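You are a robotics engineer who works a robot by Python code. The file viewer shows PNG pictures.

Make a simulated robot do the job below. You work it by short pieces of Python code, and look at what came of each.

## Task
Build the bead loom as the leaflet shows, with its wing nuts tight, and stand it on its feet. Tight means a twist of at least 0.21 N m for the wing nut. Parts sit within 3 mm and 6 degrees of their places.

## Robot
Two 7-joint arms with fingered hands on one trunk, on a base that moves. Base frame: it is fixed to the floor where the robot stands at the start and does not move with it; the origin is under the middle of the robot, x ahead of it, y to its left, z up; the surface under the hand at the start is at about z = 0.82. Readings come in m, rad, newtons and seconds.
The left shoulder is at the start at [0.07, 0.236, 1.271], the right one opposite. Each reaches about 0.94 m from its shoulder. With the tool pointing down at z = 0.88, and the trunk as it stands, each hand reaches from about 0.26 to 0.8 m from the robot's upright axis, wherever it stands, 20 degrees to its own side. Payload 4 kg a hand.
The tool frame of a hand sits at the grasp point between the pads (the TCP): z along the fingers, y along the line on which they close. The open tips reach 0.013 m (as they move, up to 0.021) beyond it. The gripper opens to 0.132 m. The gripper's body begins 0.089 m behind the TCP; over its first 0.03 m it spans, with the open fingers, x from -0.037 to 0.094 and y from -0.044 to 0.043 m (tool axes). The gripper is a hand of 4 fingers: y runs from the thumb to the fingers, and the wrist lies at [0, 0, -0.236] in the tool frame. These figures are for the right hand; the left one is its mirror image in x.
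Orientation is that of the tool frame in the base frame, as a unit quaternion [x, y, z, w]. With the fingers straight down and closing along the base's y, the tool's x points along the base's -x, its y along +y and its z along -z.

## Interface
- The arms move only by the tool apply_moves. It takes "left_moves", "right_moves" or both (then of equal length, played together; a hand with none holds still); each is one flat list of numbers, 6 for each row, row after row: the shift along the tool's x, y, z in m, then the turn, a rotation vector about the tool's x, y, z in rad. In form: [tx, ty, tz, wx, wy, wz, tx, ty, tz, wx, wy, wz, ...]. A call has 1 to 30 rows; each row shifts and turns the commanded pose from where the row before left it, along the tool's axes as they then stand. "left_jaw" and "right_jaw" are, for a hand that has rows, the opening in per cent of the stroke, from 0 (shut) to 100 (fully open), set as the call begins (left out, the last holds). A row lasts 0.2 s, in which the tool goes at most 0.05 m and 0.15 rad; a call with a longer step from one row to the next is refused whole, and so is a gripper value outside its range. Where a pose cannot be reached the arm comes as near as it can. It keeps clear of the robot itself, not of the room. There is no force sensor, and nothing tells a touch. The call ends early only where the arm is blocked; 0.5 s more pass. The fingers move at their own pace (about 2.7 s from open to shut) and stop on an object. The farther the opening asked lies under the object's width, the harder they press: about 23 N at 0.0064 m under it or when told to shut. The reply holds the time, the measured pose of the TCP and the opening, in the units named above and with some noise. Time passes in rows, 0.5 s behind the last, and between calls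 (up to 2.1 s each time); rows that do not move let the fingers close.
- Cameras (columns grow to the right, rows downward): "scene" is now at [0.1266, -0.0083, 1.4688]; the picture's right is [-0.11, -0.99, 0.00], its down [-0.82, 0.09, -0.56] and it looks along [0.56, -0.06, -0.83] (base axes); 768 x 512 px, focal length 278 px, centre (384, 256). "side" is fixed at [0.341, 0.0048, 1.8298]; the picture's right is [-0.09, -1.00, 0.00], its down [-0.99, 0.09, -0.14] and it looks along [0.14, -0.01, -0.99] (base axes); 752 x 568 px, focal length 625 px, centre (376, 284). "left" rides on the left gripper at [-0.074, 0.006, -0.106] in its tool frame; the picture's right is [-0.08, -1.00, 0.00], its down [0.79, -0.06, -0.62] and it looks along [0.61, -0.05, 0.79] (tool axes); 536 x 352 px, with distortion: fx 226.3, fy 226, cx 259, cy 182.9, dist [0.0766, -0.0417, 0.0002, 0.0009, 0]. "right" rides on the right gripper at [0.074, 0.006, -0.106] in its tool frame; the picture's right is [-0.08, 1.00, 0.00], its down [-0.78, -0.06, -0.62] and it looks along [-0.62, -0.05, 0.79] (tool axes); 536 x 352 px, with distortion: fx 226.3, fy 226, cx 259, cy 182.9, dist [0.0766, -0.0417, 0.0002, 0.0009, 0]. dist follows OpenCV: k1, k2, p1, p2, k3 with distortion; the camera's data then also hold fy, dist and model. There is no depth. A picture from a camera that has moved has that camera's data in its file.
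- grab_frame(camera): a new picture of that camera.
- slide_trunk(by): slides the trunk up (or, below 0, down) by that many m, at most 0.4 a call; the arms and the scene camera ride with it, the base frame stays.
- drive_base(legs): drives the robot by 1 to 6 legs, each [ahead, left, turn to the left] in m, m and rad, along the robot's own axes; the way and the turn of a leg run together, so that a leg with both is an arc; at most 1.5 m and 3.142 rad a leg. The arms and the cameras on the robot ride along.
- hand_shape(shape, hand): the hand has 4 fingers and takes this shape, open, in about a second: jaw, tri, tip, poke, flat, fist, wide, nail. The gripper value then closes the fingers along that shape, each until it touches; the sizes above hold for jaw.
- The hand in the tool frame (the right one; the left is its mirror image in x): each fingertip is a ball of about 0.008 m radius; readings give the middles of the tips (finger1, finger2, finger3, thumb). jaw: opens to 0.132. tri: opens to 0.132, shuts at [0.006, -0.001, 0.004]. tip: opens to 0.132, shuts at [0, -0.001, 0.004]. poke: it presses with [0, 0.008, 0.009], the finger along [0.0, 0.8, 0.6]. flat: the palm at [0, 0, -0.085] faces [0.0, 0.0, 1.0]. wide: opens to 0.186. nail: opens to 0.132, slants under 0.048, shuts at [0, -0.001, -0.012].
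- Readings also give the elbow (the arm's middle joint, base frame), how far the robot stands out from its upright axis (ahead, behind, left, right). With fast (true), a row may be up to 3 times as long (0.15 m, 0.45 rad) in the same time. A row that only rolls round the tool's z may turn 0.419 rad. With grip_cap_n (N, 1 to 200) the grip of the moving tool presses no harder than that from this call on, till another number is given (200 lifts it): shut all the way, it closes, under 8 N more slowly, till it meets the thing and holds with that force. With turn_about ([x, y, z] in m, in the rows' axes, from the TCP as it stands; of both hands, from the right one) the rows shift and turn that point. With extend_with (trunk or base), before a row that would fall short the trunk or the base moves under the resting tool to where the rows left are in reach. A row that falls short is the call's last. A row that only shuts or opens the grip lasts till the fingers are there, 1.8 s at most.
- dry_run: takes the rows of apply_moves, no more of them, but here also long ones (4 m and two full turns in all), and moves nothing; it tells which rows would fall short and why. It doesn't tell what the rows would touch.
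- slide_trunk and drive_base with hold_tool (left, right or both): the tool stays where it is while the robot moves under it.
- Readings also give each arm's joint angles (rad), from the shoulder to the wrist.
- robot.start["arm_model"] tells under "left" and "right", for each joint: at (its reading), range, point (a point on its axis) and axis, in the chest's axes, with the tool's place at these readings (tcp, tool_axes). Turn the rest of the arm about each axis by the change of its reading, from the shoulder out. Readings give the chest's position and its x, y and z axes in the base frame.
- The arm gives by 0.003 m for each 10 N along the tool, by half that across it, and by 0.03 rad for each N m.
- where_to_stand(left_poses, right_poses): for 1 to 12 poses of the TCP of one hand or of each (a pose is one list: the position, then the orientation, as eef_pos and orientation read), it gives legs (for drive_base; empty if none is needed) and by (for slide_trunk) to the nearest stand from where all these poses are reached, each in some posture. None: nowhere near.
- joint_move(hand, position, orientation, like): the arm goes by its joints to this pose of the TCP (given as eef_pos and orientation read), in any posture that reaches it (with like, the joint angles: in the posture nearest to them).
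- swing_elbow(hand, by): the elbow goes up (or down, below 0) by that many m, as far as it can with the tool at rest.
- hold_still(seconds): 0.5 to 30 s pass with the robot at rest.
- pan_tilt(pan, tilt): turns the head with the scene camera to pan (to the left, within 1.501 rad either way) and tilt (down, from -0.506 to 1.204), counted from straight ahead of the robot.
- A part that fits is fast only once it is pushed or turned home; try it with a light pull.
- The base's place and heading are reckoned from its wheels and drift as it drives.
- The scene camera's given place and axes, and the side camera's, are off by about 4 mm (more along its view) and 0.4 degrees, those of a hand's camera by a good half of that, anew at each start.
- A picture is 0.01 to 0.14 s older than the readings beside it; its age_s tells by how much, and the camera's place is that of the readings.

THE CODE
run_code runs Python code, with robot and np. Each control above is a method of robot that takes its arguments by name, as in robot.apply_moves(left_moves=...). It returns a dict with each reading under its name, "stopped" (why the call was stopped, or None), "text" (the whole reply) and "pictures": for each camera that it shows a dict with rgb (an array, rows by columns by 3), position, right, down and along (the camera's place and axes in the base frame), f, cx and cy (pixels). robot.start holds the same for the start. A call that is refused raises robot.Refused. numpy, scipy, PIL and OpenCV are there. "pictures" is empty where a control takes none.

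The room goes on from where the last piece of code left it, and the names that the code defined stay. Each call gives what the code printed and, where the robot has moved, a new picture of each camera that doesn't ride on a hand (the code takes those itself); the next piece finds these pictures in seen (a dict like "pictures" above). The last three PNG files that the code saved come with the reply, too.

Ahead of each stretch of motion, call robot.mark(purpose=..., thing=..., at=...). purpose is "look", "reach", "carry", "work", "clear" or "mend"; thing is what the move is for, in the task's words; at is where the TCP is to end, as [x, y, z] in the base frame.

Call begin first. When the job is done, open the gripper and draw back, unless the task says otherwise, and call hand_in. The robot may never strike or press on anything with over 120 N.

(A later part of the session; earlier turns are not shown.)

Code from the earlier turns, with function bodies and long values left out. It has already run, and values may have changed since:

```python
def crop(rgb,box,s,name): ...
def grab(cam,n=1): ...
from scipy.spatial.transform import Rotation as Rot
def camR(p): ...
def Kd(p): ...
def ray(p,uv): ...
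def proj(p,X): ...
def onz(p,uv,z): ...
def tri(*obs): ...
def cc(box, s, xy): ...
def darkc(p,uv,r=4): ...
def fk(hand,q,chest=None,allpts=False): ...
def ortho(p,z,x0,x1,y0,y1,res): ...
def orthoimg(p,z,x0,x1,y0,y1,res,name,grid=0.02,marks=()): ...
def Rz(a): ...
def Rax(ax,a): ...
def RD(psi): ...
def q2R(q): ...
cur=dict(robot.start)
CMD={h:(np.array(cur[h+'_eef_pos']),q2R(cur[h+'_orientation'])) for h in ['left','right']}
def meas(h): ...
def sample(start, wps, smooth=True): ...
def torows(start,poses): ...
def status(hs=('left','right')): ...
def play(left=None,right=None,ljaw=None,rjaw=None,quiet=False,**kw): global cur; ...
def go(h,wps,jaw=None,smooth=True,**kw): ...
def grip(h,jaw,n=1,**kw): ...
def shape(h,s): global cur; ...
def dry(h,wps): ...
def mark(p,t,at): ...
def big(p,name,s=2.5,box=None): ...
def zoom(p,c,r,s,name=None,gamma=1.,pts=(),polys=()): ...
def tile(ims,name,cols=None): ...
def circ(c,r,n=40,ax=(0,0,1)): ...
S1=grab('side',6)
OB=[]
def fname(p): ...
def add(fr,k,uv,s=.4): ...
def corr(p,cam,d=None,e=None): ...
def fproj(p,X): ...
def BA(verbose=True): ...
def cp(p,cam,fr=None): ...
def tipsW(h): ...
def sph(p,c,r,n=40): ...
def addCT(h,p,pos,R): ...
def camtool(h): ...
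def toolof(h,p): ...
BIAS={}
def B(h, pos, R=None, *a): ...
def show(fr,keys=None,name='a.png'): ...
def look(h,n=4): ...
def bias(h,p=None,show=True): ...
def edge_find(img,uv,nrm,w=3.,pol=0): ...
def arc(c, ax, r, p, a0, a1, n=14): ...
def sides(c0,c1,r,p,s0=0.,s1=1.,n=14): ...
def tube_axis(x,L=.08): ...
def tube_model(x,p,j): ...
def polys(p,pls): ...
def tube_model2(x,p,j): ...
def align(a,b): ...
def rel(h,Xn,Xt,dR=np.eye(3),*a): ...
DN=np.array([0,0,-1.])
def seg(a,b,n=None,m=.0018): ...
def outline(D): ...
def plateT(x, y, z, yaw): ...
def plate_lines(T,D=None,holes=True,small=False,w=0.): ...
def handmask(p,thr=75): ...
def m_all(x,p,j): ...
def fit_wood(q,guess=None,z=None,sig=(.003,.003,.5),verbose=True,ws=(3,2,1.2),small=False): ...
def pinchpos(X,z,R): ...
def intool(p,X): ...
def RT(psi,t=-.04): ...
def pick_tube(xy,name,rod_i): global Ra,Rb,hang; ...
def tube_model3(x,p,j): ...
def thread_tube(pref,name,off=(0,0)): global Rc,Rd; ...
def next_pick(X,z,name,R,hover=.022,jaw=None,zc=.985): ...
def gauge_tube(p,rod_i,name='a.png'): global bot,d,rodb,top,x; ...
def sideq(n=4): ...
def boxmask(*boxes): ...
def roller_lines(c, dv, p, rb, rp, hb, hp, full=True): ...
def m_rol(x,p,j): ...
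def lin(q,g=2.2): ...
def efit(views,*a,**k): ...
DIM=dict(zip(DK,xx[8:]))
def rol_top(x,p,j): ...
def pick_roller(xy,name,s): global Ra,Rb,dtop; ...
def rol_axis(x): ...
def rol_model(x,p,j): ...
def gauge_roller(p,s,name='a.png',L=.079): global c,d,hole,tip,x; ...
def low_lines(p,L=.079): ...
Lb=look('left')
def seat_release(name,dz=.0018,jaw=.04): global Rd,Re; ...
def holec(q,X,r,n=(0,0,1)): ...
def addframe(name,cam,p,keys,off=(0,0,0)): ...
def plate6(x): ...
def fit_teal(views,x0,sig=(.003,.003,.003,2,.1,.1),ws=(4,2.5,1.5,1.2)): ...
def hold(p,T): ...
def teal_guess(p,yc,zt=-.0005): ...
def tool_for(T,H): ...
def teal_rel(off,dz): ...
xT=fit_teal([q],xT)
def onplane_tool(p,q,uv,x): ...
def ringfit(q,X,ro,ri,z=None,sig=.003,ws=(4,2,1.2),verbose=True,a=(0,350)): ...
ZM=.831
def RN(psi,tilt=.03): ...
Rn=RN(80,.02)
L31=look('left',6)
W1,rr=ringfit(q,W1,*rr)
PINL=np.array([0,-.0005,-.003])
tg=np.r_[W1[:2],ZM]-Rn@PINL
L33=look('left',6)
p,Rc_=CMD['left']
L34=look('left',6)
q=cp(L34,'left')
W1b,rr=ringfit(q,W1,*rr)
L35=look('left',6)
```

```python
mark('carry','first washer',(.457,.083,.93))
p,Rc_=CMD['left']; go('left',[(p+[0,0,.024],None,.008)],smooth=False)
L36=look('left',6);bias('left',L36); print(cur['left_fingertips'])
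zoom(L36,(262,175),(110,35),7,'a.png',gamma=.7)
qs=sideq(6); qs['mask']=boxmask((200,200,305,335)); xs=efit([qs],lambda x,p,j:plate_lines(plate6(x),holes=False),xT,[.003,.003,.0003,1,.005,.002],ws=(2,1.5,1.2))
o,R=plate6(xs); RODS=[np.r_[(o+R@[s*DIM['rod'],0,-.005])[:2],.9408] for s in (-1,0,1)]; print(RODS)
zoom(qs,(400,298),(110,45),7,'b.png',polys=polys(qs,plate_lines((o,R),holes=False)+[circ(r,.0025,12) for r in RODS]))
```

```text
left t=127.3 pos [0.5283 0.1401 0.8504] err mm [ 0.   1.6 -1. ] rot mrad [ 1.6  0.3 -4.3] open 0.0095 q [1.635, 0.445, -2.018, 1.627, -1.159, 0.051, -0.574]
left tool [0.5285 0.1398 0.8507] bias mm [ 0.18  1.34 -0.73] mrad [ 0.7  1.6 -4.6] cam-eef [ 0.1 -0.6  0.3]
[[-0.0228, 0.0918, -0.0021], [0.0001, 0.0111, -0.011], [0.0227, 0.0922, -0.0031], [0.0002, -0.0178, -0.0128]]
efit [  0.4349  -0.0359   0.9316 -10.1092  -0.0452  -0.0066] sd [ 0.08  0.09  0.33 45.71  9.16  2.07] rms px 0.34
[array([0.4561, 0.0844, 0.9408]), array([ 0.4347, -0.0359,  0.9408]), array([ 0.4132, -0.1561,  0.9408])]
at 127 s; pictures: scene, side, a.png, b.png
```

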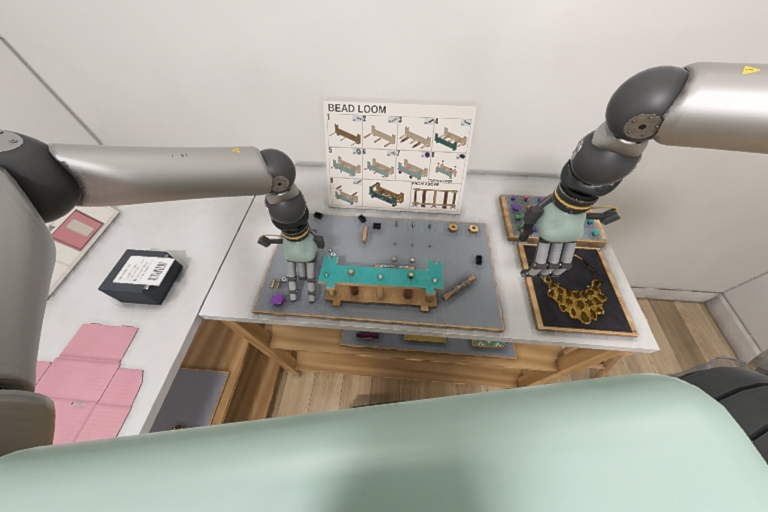

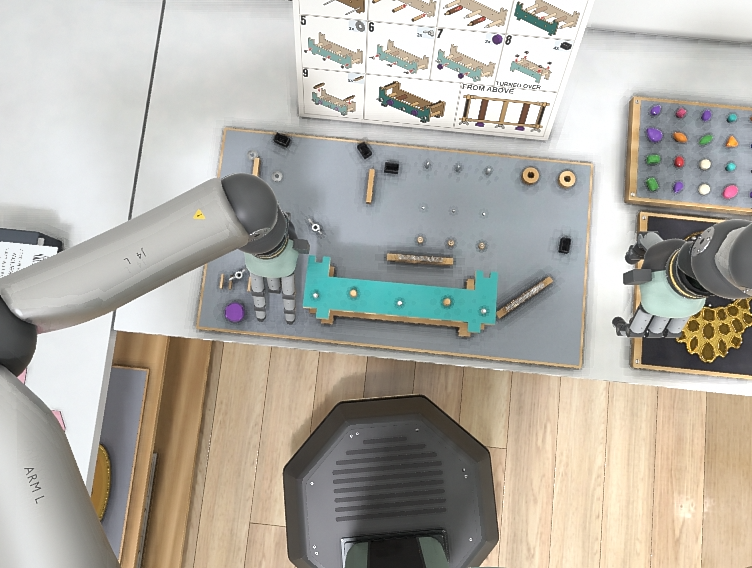

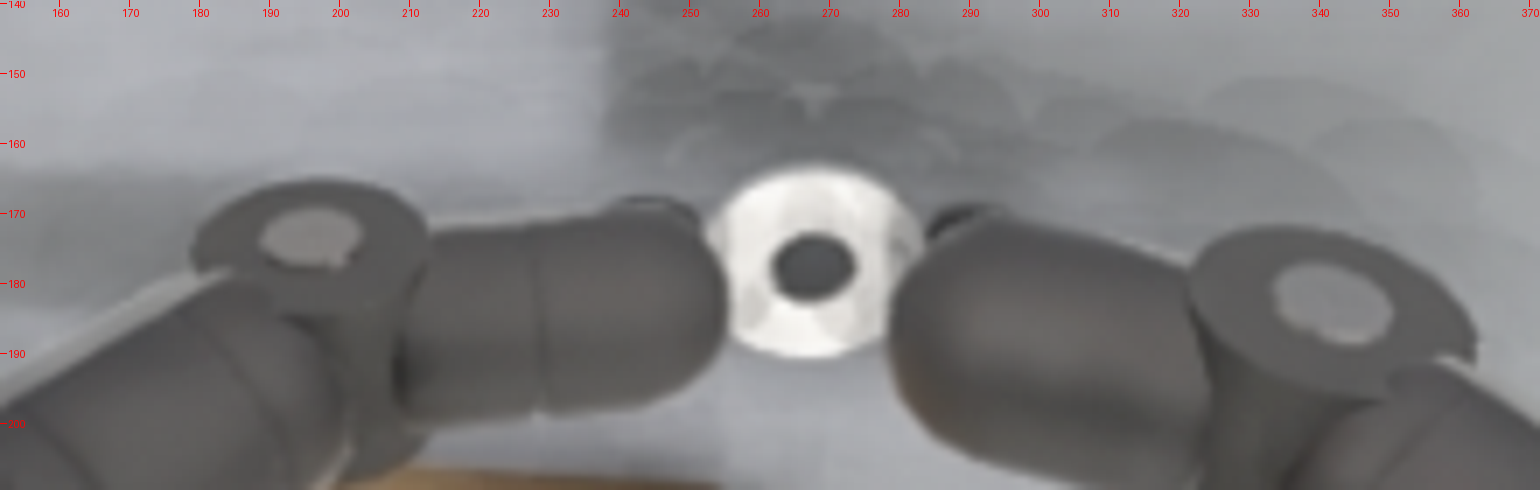

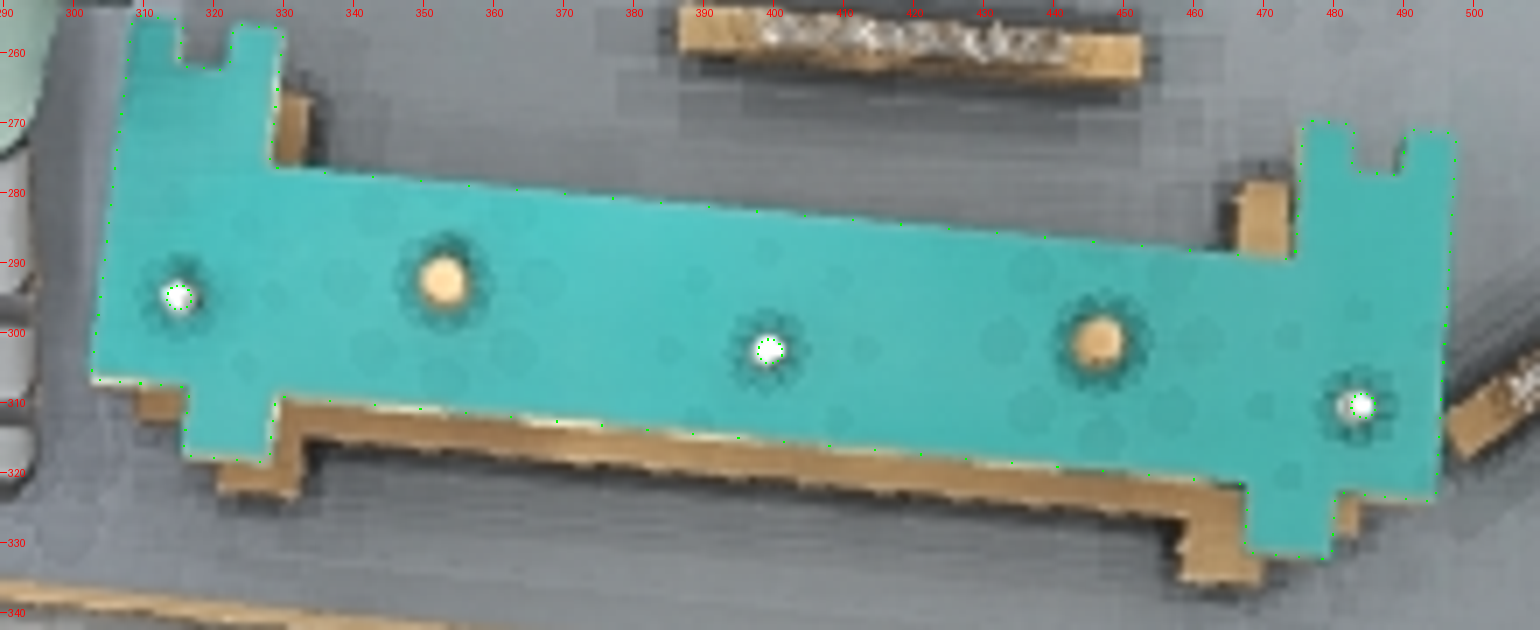

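```python
def washer_in_hand(p,zt=-.0055):
    q=cp(p,'left'); t,R=p['tool']
    def m(x,pp,j):
        c=t+R@[x[0],x[1],zt]; return [arc(c,R[:,2],.009,pp,-50,50,10),arc(c,R[:,2],.009,pp,145,215,8),circ(c,.00355,16,R[:,2])]
    y=efit([q],m,[0,-.002,],[.003,.003],ws=(5,2,1.2)); return np.array([y[0],y[1],zt])
WH=washer_in_hand(L36)
def carry_left(tg,R,zc=.975,low=.008):
    p=CMD['left'][0]+BIAS['left'][0]; dirv=np.r_[(tg-p)[:2],0]; L=np.linalg.norm(dirv); dirv/=L
    wps=[B('left',np.r_[p[:2],zc-.02],None,.03),B('left',np.r_[(p+dirv*min(.04,L*.4))[:2],zc],None,.03),B('left',np.r_[(tg-dirv*min(.02,L*.2))[:2],max(zc,tg[2]+.012)],R,.04),B('left',tg+[0,0,low],R,.015),B('left',tg,R,.005)]
    go('left',wps)
tg=RODS[0]+[0,0,.018]-Rn@WH
carry_left(tg,Rn)
L37=look('left',6);bias('left',L37); q=cp(L37,'left'); WH=washer_in_hand(L37)
zoom(L37,(262,160),(60,45),10,'a.png',gamma=1,polys=polys(q,[circ(RODS[0],.002,12)]+sides(RODS[0],RODS[0]-[0,0,.009],.0025,q,0,1,6)))
```

```text
efit [-0.     -0.0043] sd [0.06 0.07] rms px 0.15
left t=130.1 pos [0.4515 0.0853 0.9533] err mm [-0.   1.5 -0.8] rot mrad [ 1.4  0.6 -4.7] open 0.0095 q [1.899, 0.403, -1.984, 1.99, -1.197, 0.178, -0.194]
left tool [0.4512 0.085  0.9533] bias mm [-0.36  1.23 -0.87] mrad [-0.8 -0.5 -3.9] cam-eef [-1.6 -0.6 -0.3]
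efit [ 0.0001 -0.0043] sd [0.05 0.07] rms px 0.14
at 130 s; pictures: scene, side, a.png
```

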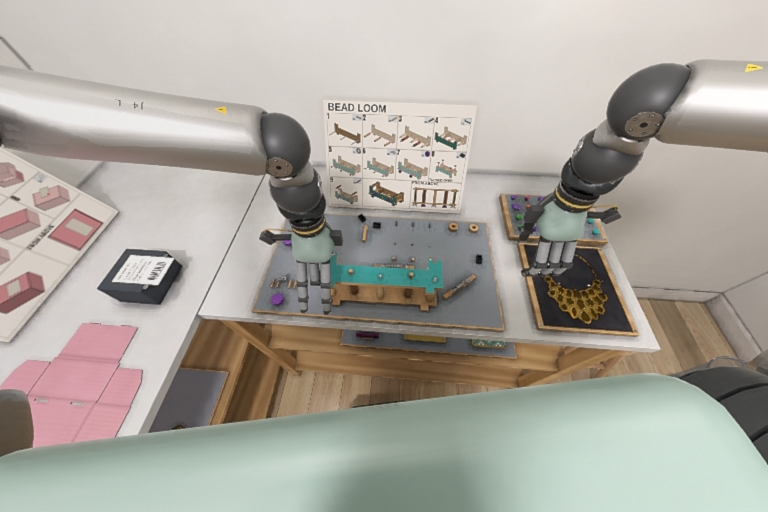

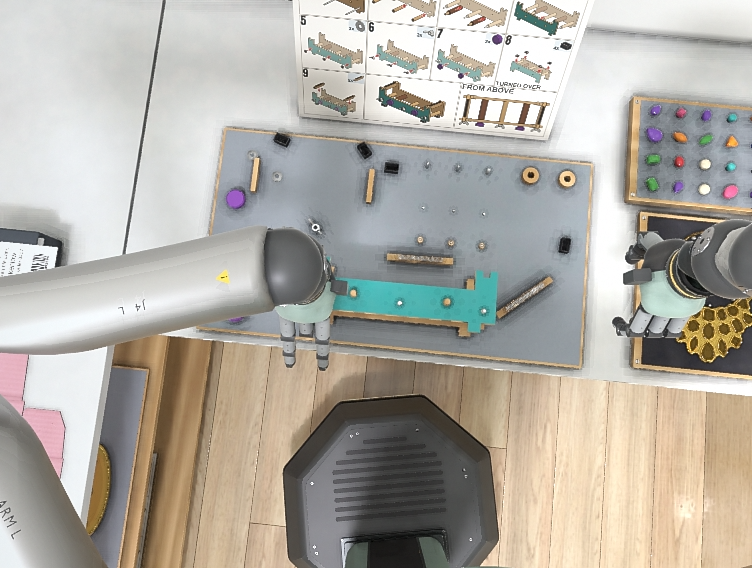

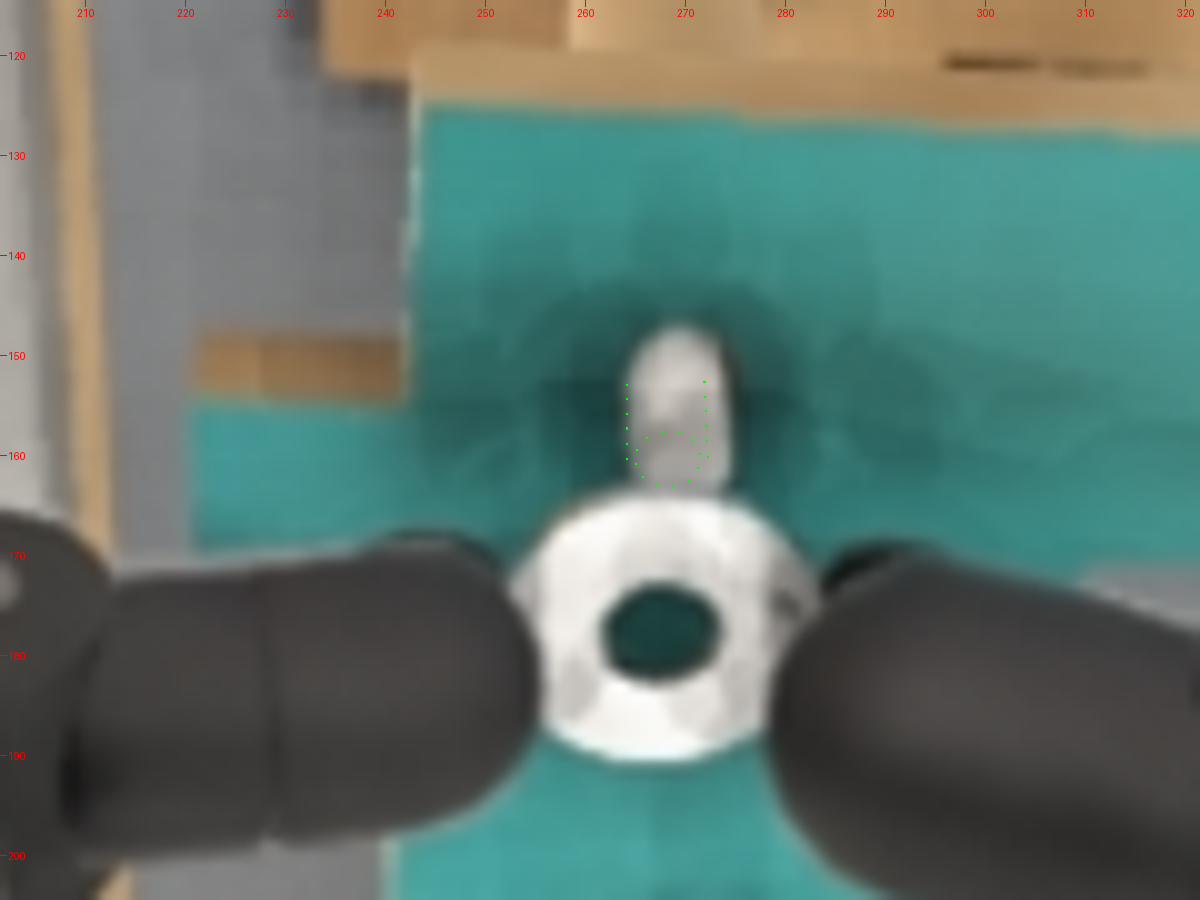

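```python
ZR=.9408
def rodfit(q,X,far=False,ws=(3,2,1.2),zt=.9315):
    def m(x,p,j):
        c=np.array([x[0],x[1],ZR]); b=np.array([x[0],x[1],zt])
        return sides(c-[0,0,.001],b,x[2],p,0,1,8)+[arc(b,DN,x[2],p,-60,60,8)]+([arc(c-[0,0,.0004],DN,x[2]-.0003,p,120,240,8)] if far else [])
    y=efit([q],m,[X[0],X[1],.003],[.003,.003,.0003],ws=ws); return np.array([y[0],y[1],ZR]),m(y,q,0)
rt,ln=rodfit(q,RODS[0]); print(rt,onz(q,(269.6,160.6),ZR))
t,R=L37['tool']; wc=t+R@WH; tgt=(rt+onz(q,(269.6,160.6),ZR))/2
go('left',[rel('left',wc,tgt+[0,0,.008],np.eye(3),.006),rel('left',wc,tgt+[0,0,.0035],np.eye(3),.003)],smooth=False)
L38=look('left',6);bias('left',L38); q2=cp(L38,'left'); t,R=L38['tool']; wc=t+R@WH; print(wc)
tile([zoom(L37,(266,170),28,12,polys=polys(q,ln)),zoom(L38,(266,170),28,12,polys=polys(q2,[circ(np.r_[wc[:2],ZR],.0025,16)]))],'a.png')
```

```text
efit [0.4568 0.0845 0.0029] sd [0.06 0.15 0.06] rms px 0.15
[0.4568 0.0845 0.9408] [0.4569 0.0842 0.9408]
left t=131.4 pos [0.4549 0.0858 0.939 ] err mm [ 2.   1.8 -0.7] rot mrad [ 1.4  0.6 -4.7] open 0.0088 q [1.871, 0.396, -1.998, 1.972, -1.183, 0.152, -0.206]
left tool [0.4539 0.0855 0.9387] bias mm [ 1.02  1.55 -1.02] mrad [-0.7 -0.7 -3.8] cam-eef [-1.  -0.2 -0.7]
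[0.4582 0.0847 0.9441]
at 131 s; pictures: scene, side, a.png
```

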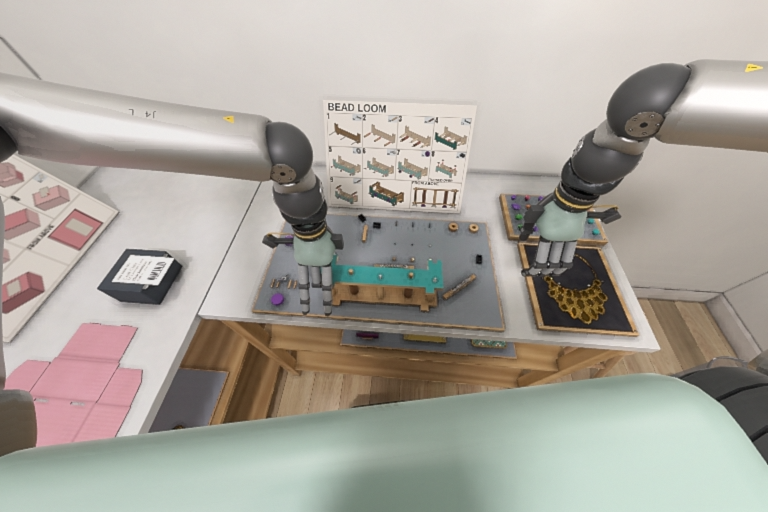

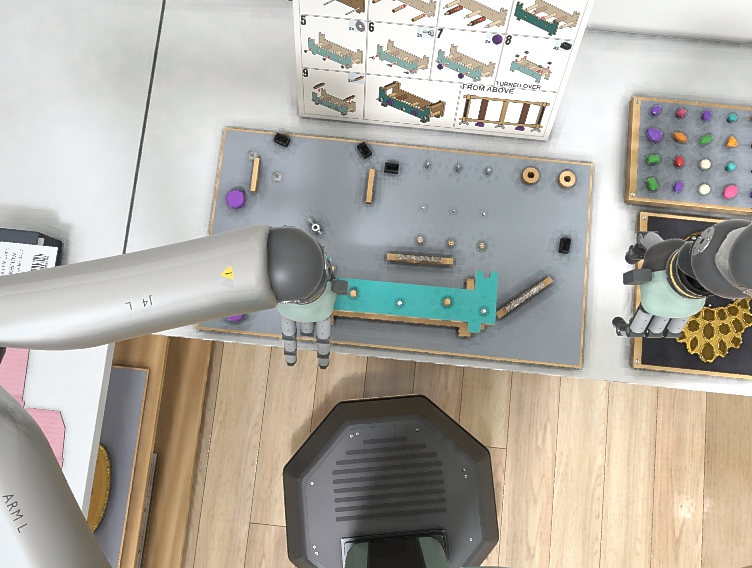

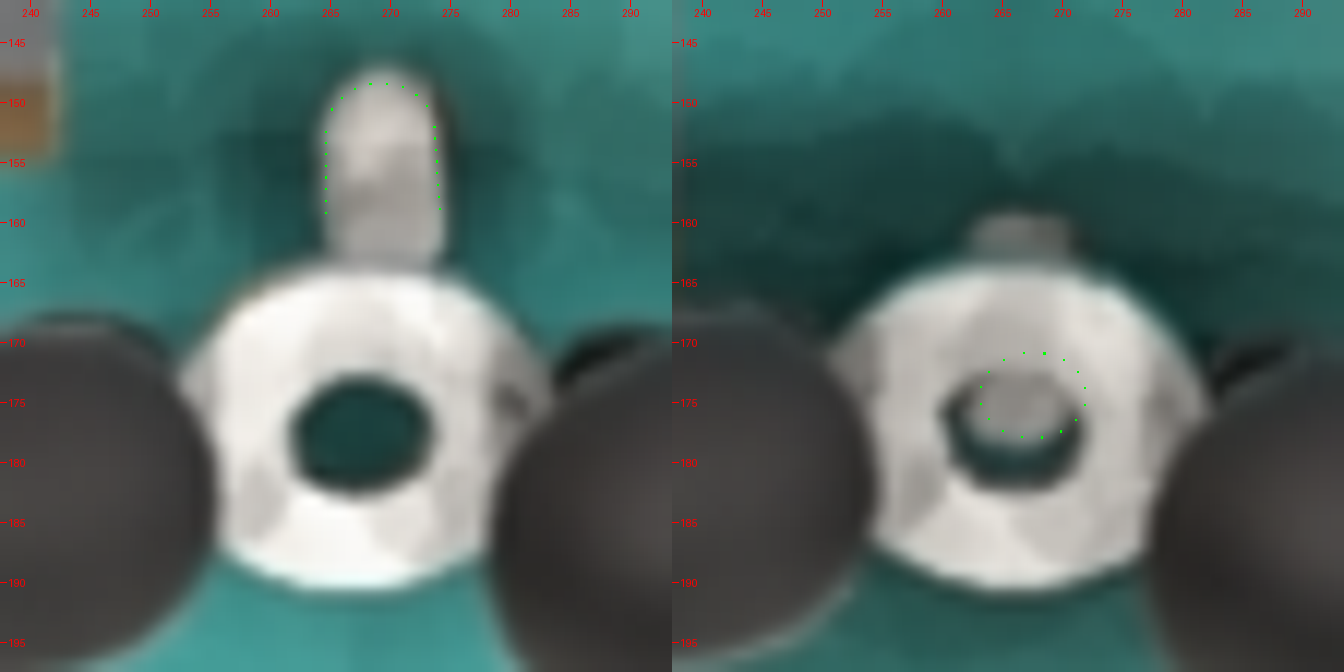

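```python
p,Rc_=CMD['left']; go('left',[(p-[0,0,.008],None,.002)],smooth=False)
L39=look('left',4);bias('left',L39)
mark('clear','first washer',p+[0,0,.03])
grip('left',.028)
L40=look('left',4);bias('left',L40)
tile([zoom(L39,(266,175),32,11),zoom(L40,(266,175),32,11)],'a.png')
qs=cp(S1,'side'); orthoimg(qs,.834,.60,.78,-.08,.26,.00025,'b.png',grid=.01)
```

```text
left t=132.5 pos [0.4546 0.0847 0.9304] err mm [ 1.7  0.7 -1.3] rot mrad [ 1.4  0.6 -4.7] open 0.0093 q [1.855, 0.393, -2.007, 1.965, -1.176, 0.136, -0.209]
left tool [0.4539 0.0855 0.9306] bias mm [ 1.03  1.56 -1.11] mrad [-0.7  0.4 -3. ] cam-eef [-0.4  2.   0.2]
left t=133.9 pos [0.4546 0.0848 0.9306] err mm [ 1.7  0.8 -1.1] rot mrad [ 1.4  0.6 -4.7] open 0.0277 q [1.855, 0.393, -2.007, 1.965, -1.176, 0.136, -0.209]
left tool [0.4541 0.0857 0.9307] bias mm [ 1.19  1.72 -1.03] mrad [-0.4  0.2 -3.1] cam-eef [-0.5  2.   0.2]
at 134 s; pictures: scene, side, a.png, b.png
```

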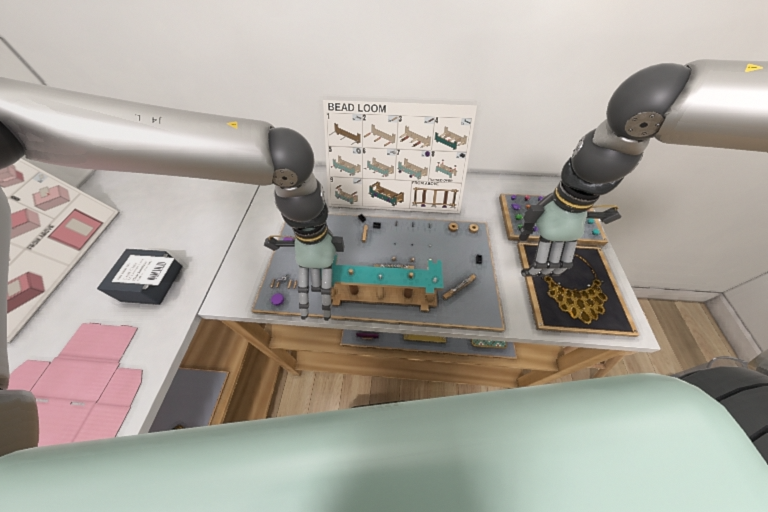

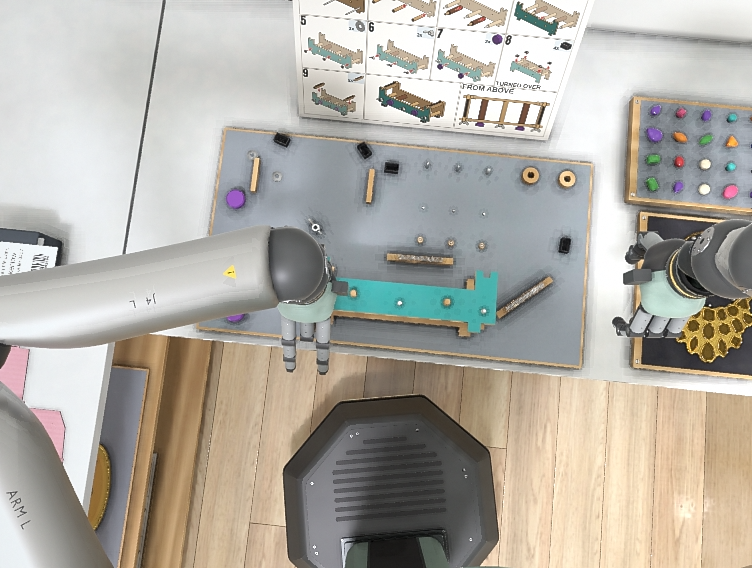

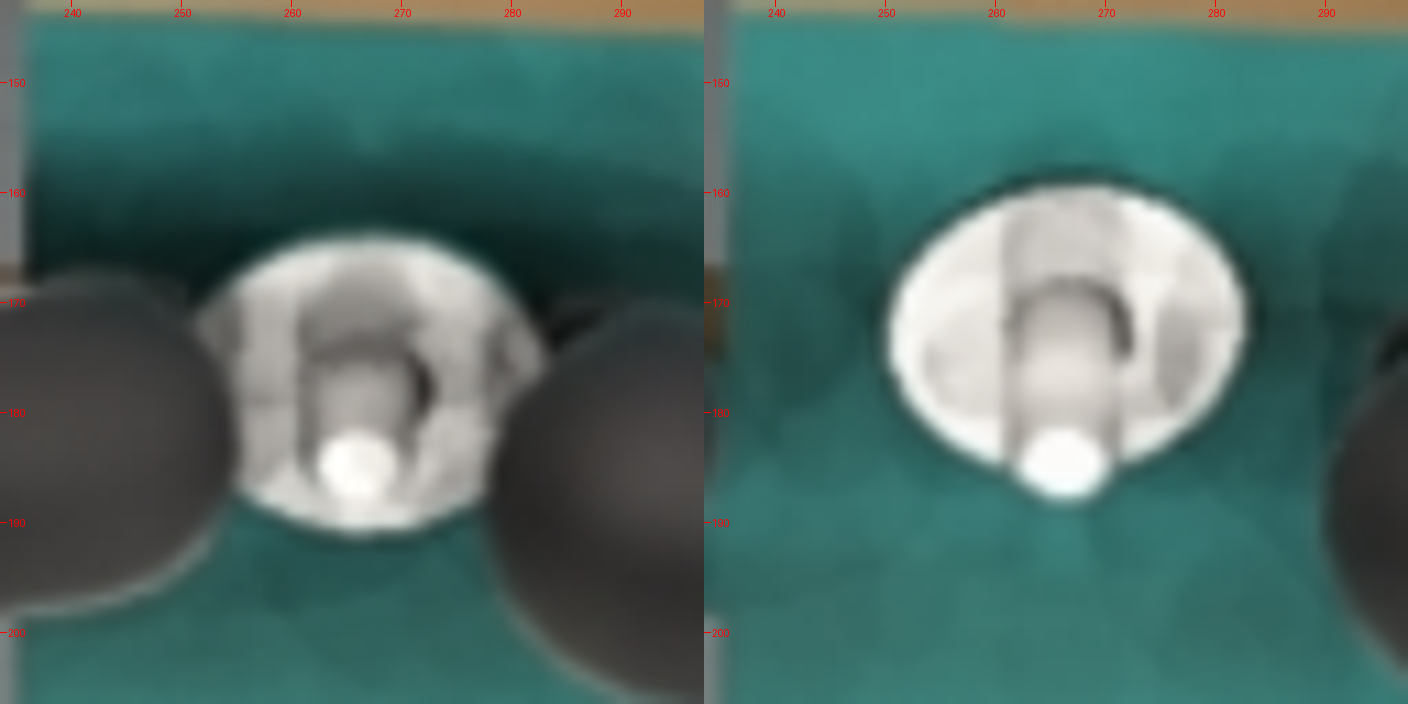

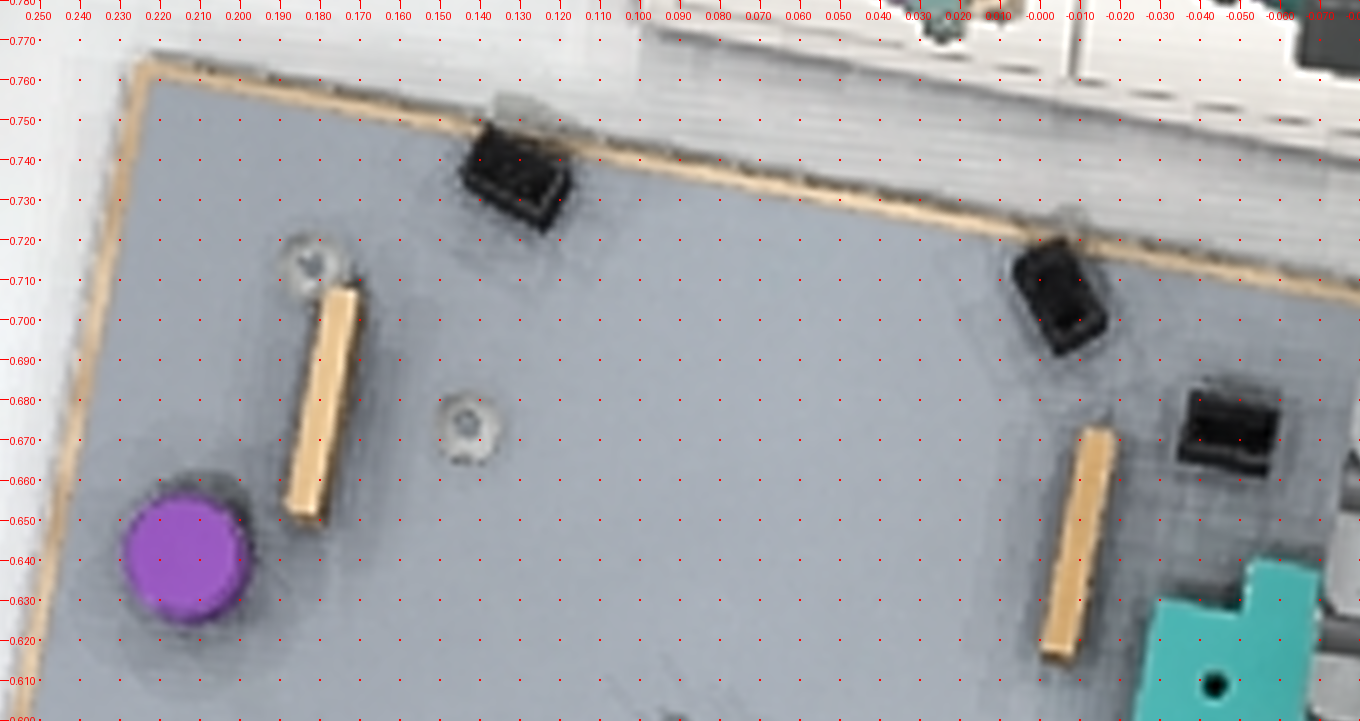

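```python
W2=np.array([.6728,.1425,ZM+.0015]); W3=np.array([.7128,.1815,ZM+.0015])
Rn=RN(281,.02); tg=np.r_[W2[:2],ZM]-Rn@PINL
p=CMD['left'][0]+BIAS['left'][0]
wps=[B('left',p+[0,0,.03],None,.015),B('left',[.50,.10,.985],RN(125),.03,.145),B('left',[.58,.125,.97],RN(200),.03,.145),B('left',np.r_[tg[:2],.91],RN(268),.03,.145),B('left',tg+[0,0,.045],Rn,.018),B('left',tg+[0,0,.022],Rn,.012)]
r=dry('left',wps)
mark('reach','second washer',tg)
if 'every row' in r['text']:
    go('left',wps,jaw=.027)
    L41=look('left',6);bias('left',L41); q=cp(L41,'left'); W2,rr=ringfit(q,W2,.009,.00355); print(intool(L41,W2),cur['left_fingertips'])
    zoom(L41,(268,176),(268,176),3,'a.png',polys=polys(q,[circ(W2,rr[0])]))
    orthoimg(q,.8325,.60,.78,.04,.26,.0002,'b.png',grid=.01)
```

```text
every row is in reach
left fingertips at the last pose, as now bent (base frame): [[0.778, 0.139, 0.865], [0.694, 0.146, 0.862], [0.767, 0.183, 0.865], [0.649, 0.137, 0.863]]
left t=141.5 pos [0.673  0.1426 0.8508] err mm [ 0.8  1.7 -0.2] rot mrad [ 0.7  0.3 -1. ] open 0.0272 q [1.531, 0.166, -1.962, 0.831, -1.227, 0.215, 2.478]
left tool [0.6727 0.1432 0.8501] bias mm [ 0.49  2.27 -0.93] mrad [ 0.7  0.6 -1.7] cam-eef [-1.2  1.8 -1.3]
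efit [0.6719 0.1433 0.009  0.0036] sd [0.05 0.06 0.05 0.06] rms px 0.09
[ 0.0003 -0.001   0.0176] [[-0.0227, 0.1026, -0.0115], [-0.0005, 0.0207, -0.0111], [0.0229, 0.1025, -0.0125], [0.0004, -0.0227, -0.0124]]
at 141 s; pictures: scene, side, a.png, b.png
```

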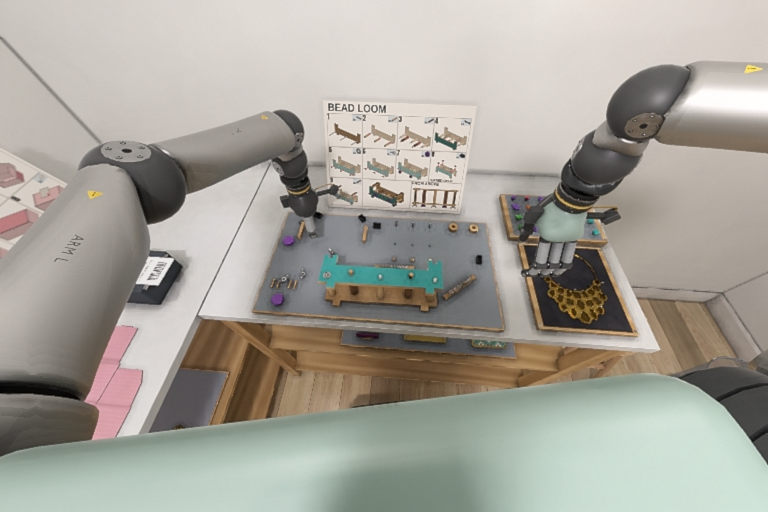

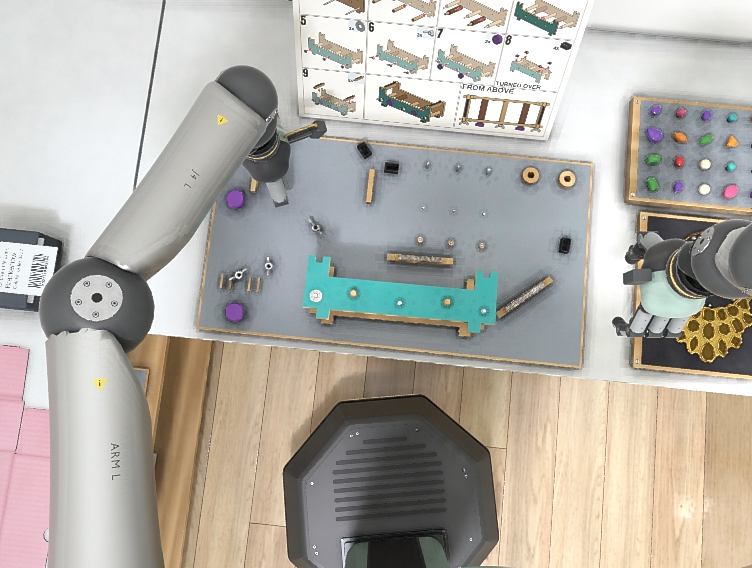

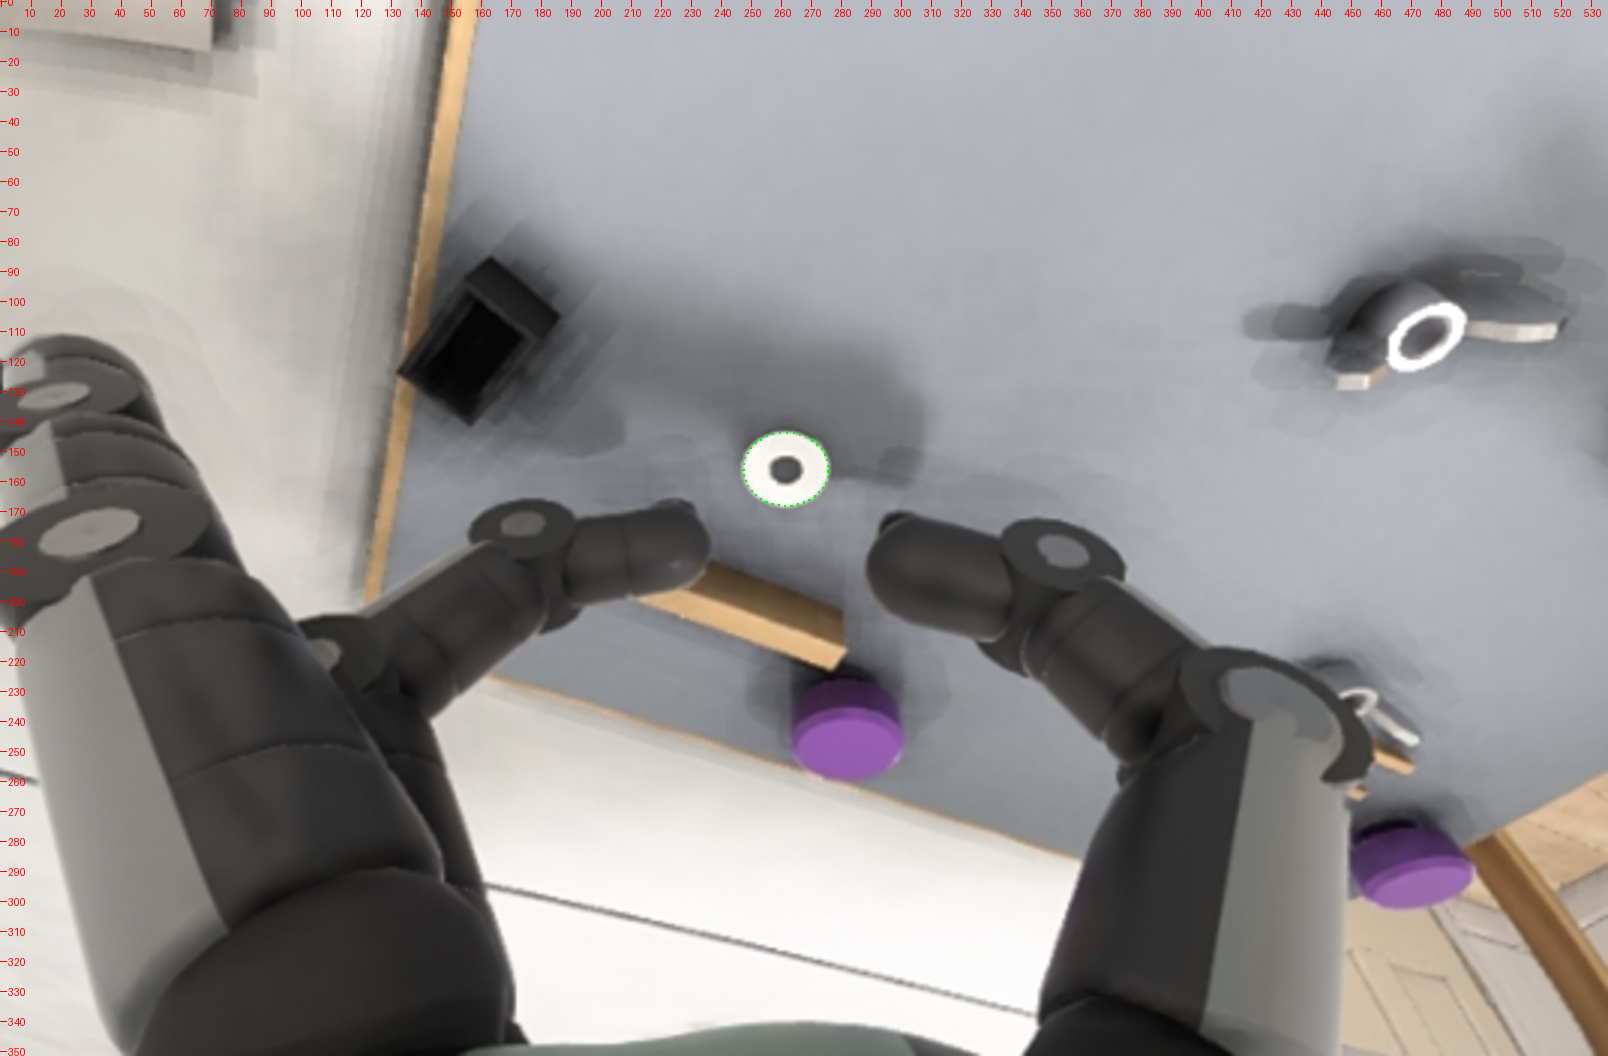

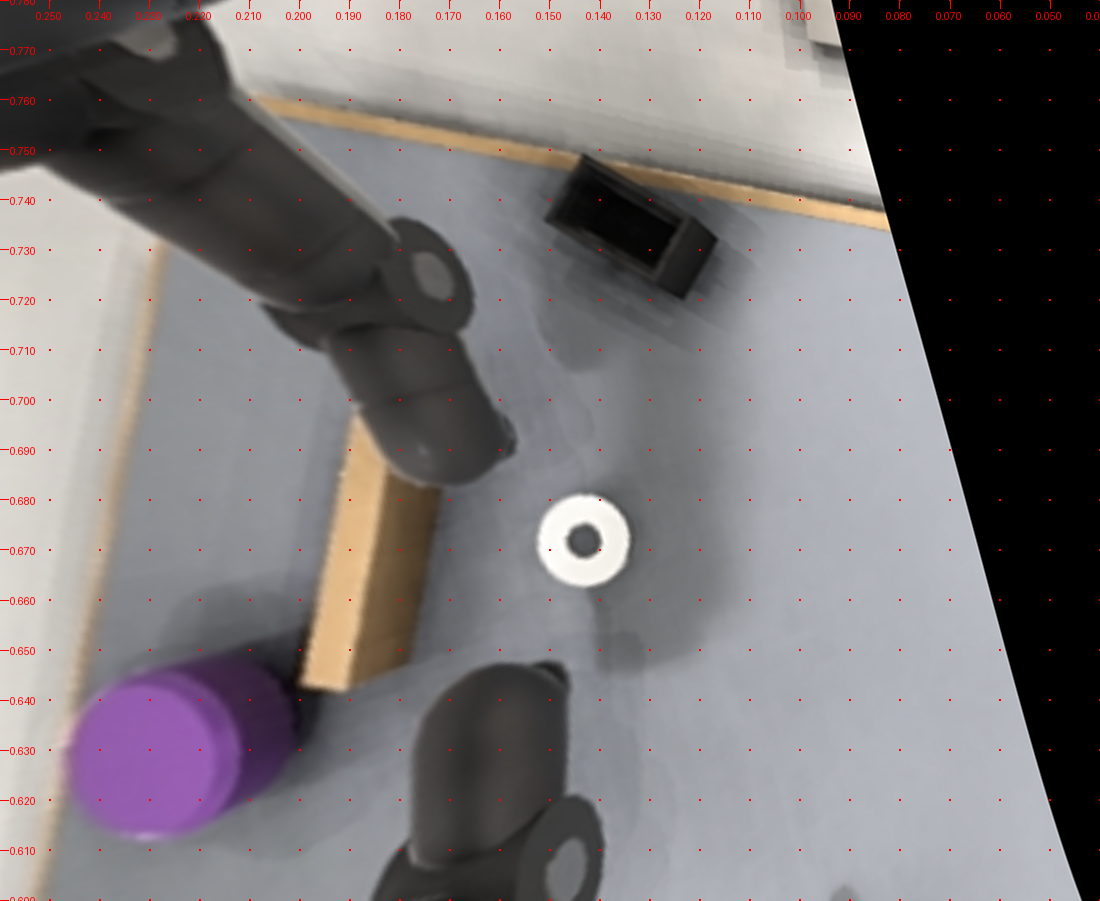

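```python
def pick_washer(W,Rn,name,dest):
    global La,Lb,WH
    tg=np.r_[W[:2],ZM]-Rn@PINL-[0,0,.0014]
    go('left',[B('left',tg+[0,0,.006],Rn,.008),B('left',tg,Rn,.002)],smooth=False)
    La=look('left',4);bias('left',La,show=False); Wb,_=ringfit(cp(La,'left'),W,.009,.00355); print('in tool',intool(La,Wb),La['tool'][0])
    grip('left',0,grip_cap_n=5); print(cur['left_fingertips'])
    mark('carry',name,dest)
    p,Rc_=CMD['left']; go('left',[(p+[0,0,.024],None,.008)],smooth=False)
    Lb=look('left',4); print(cur['left_fingertips'])
    tile([zoom(La,(262,175),(110,35),7,gamma=.7),zoom(Lb,(262,175),(110,35),7,gamma=.7)],'a.png',1)
    bias('left',Lb); WH=washer_in_hand(Lb)
pick_washer(W2,Rn,'second washer',RODS[1]-[0,0,.01])
```

```text
left t=143.7 pos [0.673  0.1432 0.8263] err mm [ 1.   2.  -1.2] rot mrad [-0.  -1.  -0.3] open 0.0264 q [1.487, 0.148, -1.97, 0.785, -1.197, 0.209, 2.461]
efit [0.6726 0.1432 0.009  0.0036] sd [0.05 0.05 0.05 0.06] rms px 0.09
in tool [-0.0005  0.0002 -0.0061] [0.6724 0.1437 0.8264]
left t=145.4 pos [0.6725 0.1435 0.8266] err mm [ 0.5  2.3 -0.9] rot mrad [ 1.2  0.5 -0.2] open 0.0098 q [1.487, 0.148, -1.97, 0.784, -1.197, 0.209, 2.459]
[[-0.0234, 0.0929, -0.0044], [-0.0005, 0.0101, -0.0092], [0.0235, 0.0959, -0.0069], [0.0002, -0.0182, -0.0123]]
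left t=146.3 pos [0.6711 0.1437 0.8509] err mm [-0.9  2.5 -0.6] rot mrad [-1.3 -2.6 -3.1] open 0.0094 q [1.525, 0.175, -1.943, 0.84, -1.234, 0.197, 2.475]
[[-0.0237, 0.0829, 0.0008], [-0.0005, 0.0101, -0.0092], [0.023, 0.0848, 0.0002], [0.0002, -0.0182, -0.0123]]
left tool [0.6717 0.1437 0.8506] bias mm [-0.28  2.57 -0.9 ] mrad [-0.9 -2.3 -2.6] cam-eef [-0.3  0.5 -0.3]
efit [-0.0005 -0.0039] sd [0.05 0.06] rms px 0.12
at 146 s; pictures: scene, side, a.png
```

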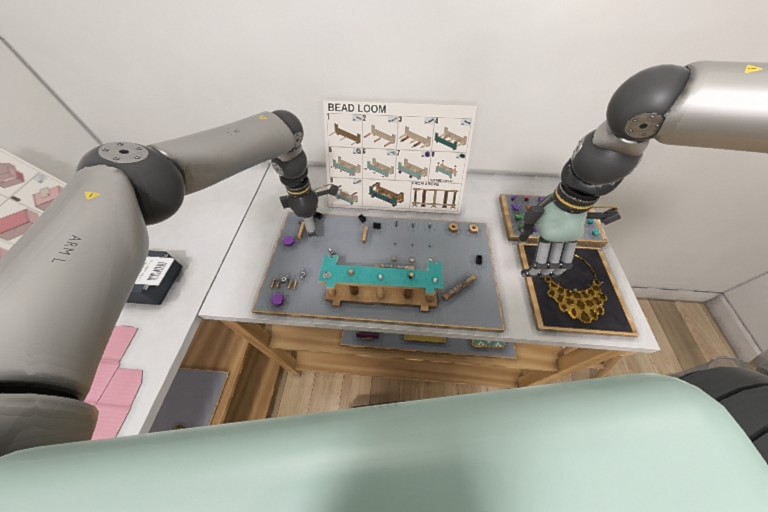

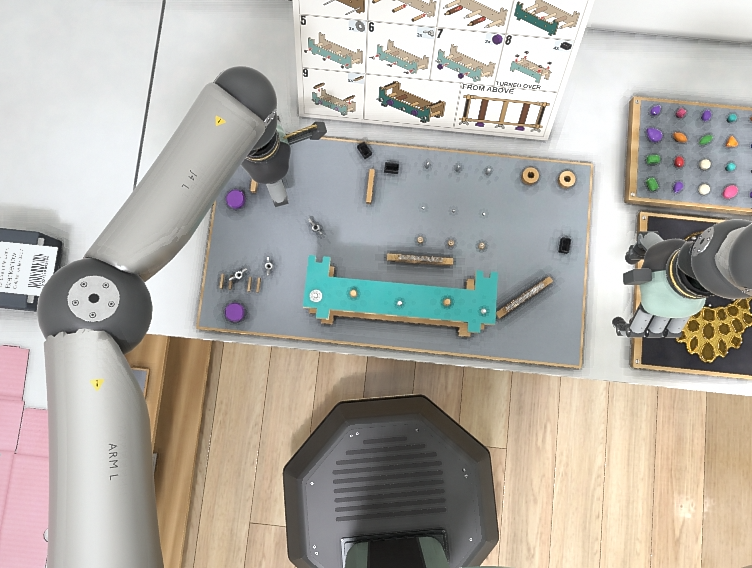

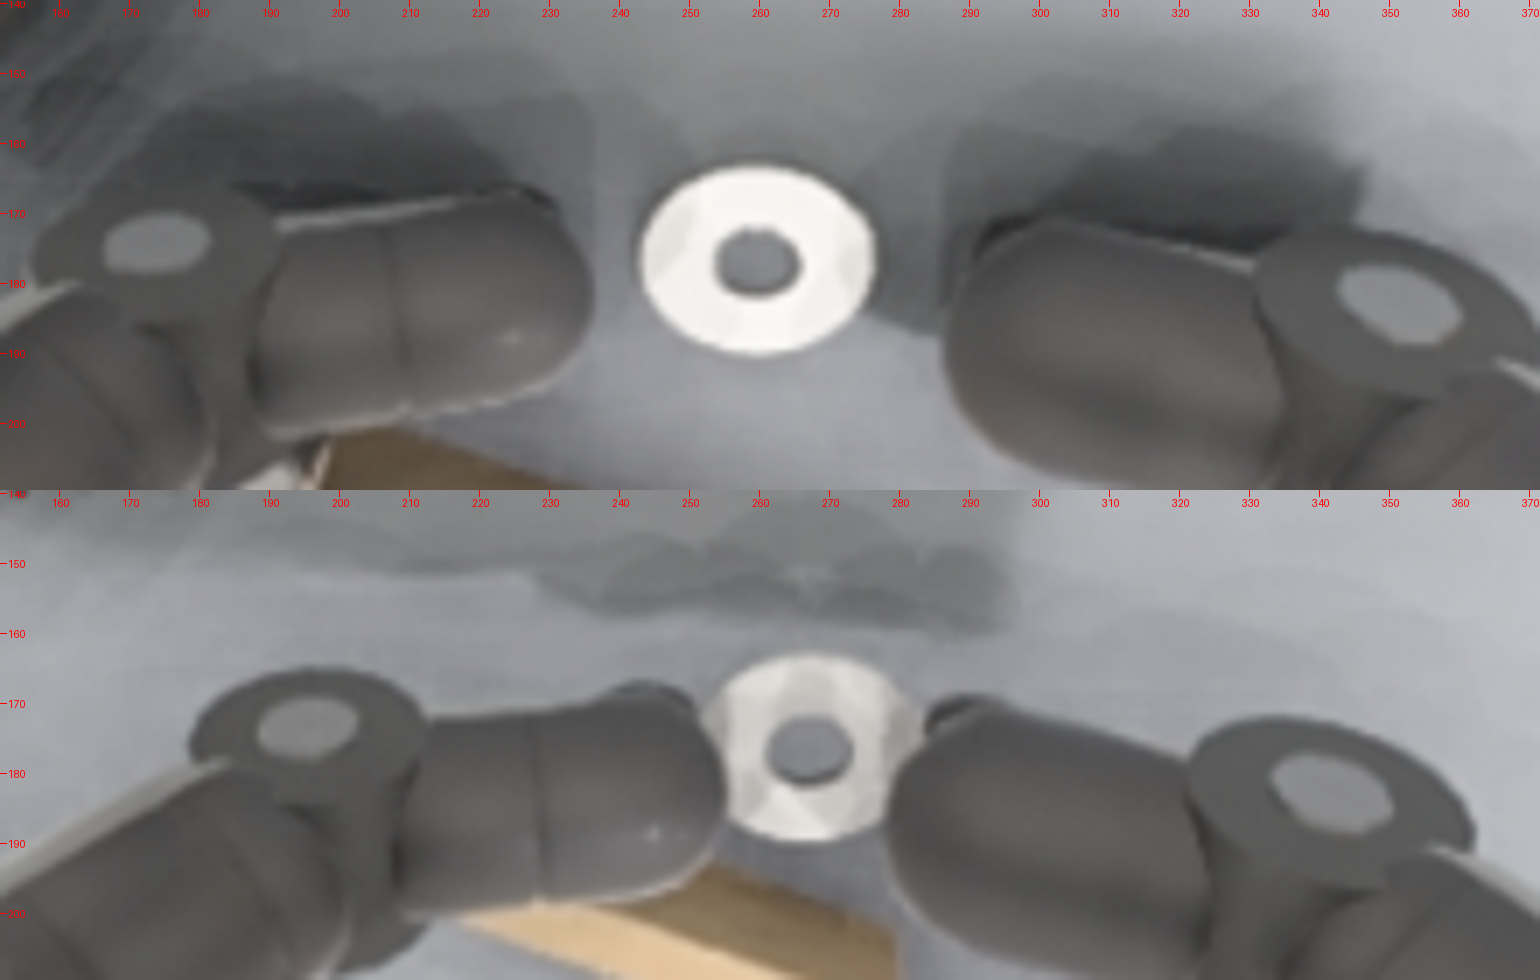

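```python
def carry_left(tg,R,zc=.975,low=.008,rise=.06,check=True):
    p=CMD['left'][0]+BIAS['left'][0]; dirv=np.r_[(tg-p)[:2],0]; L=np.linalg.norm(dirv); dirv/=L; R0_=CMD['left'][1]
    rv=Rot.from_matrix(R@R0_.T).as_rotvec(); Rm=lambda f:Rot.from_rotvec(rv*f).as_matrix()@R0_
    wps=[B('left',np.r_[(p+dirv*rise*.3)[:2],p[2]+(zc-p[2])*.55],Rm(.1),.035),B('left',np.r_[(p+dirv*rise)[:2],zc],Rm(.3),.035),B('left',np.r_[(tg-dirv*min(.02,L*.2))[:2],max(zc,tg[2]+.012)],R,.04),B('left',tg+[0,0,low],R,.015),B('left',tg,R,.005)]
    if check:
        r=robot.dry_run(left_moves=torows(CMD['left'],sample(CMD['left'],[(w[0],w[1],1.,1.5) for w in wps],False)))
        assert 'every row' in r['text'],r['text']
    go('left',wps)
def washer_over(i,psi):
    global Lc,rt,WH,q
    Rn=RN(psi,.02); carry_left(RODS[i]+[0,0,.019]-Rn@WH,Rn,rise=.09)
    Lc=look('left',6);bias('left',Lc); q=cp(Lc,'left'); WH=washer_in_hand(Lc)
    rt,ln=rodfit(q,RODS[i],ws=(4,2,1.2)); print(rt,rt-RODS[i]); zoom(Lc,(266,168),30,12,'a.png',polys=polys(q,ln+[circ(rt,.002,12)]))
washer_over(2,200)
```

```text
left t=150.7 pos [ 0.4151 -0.1615  0.9553] err mm [-0.3  0.8  0. ] rot mrad [0.9 0.6 3.6] open 0.0094 q [1.855, -0.25, -1.869, 1.529, -1.194, 0.278, 2.149]
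left tool [ 0.4152 -0.1595  0.9548] bias mm [-0.25  2.8  -0.47] mrad [0.9 0.5 5. ] cam-eef [-0.5  4.1 -0.3]
efit [-0.0006 -0.0038] sd [0.05 0.07] rms px 0.14
efit [ 0.4124 -0.1534  0.003 ] sd [0.12 0.08 0.06] rms px 0.12
[ 0.4124 -0.1534  0.9408] [-0.0008  0.0027  0.    ]
at 151 s; pictures: scene, side, a.png
```

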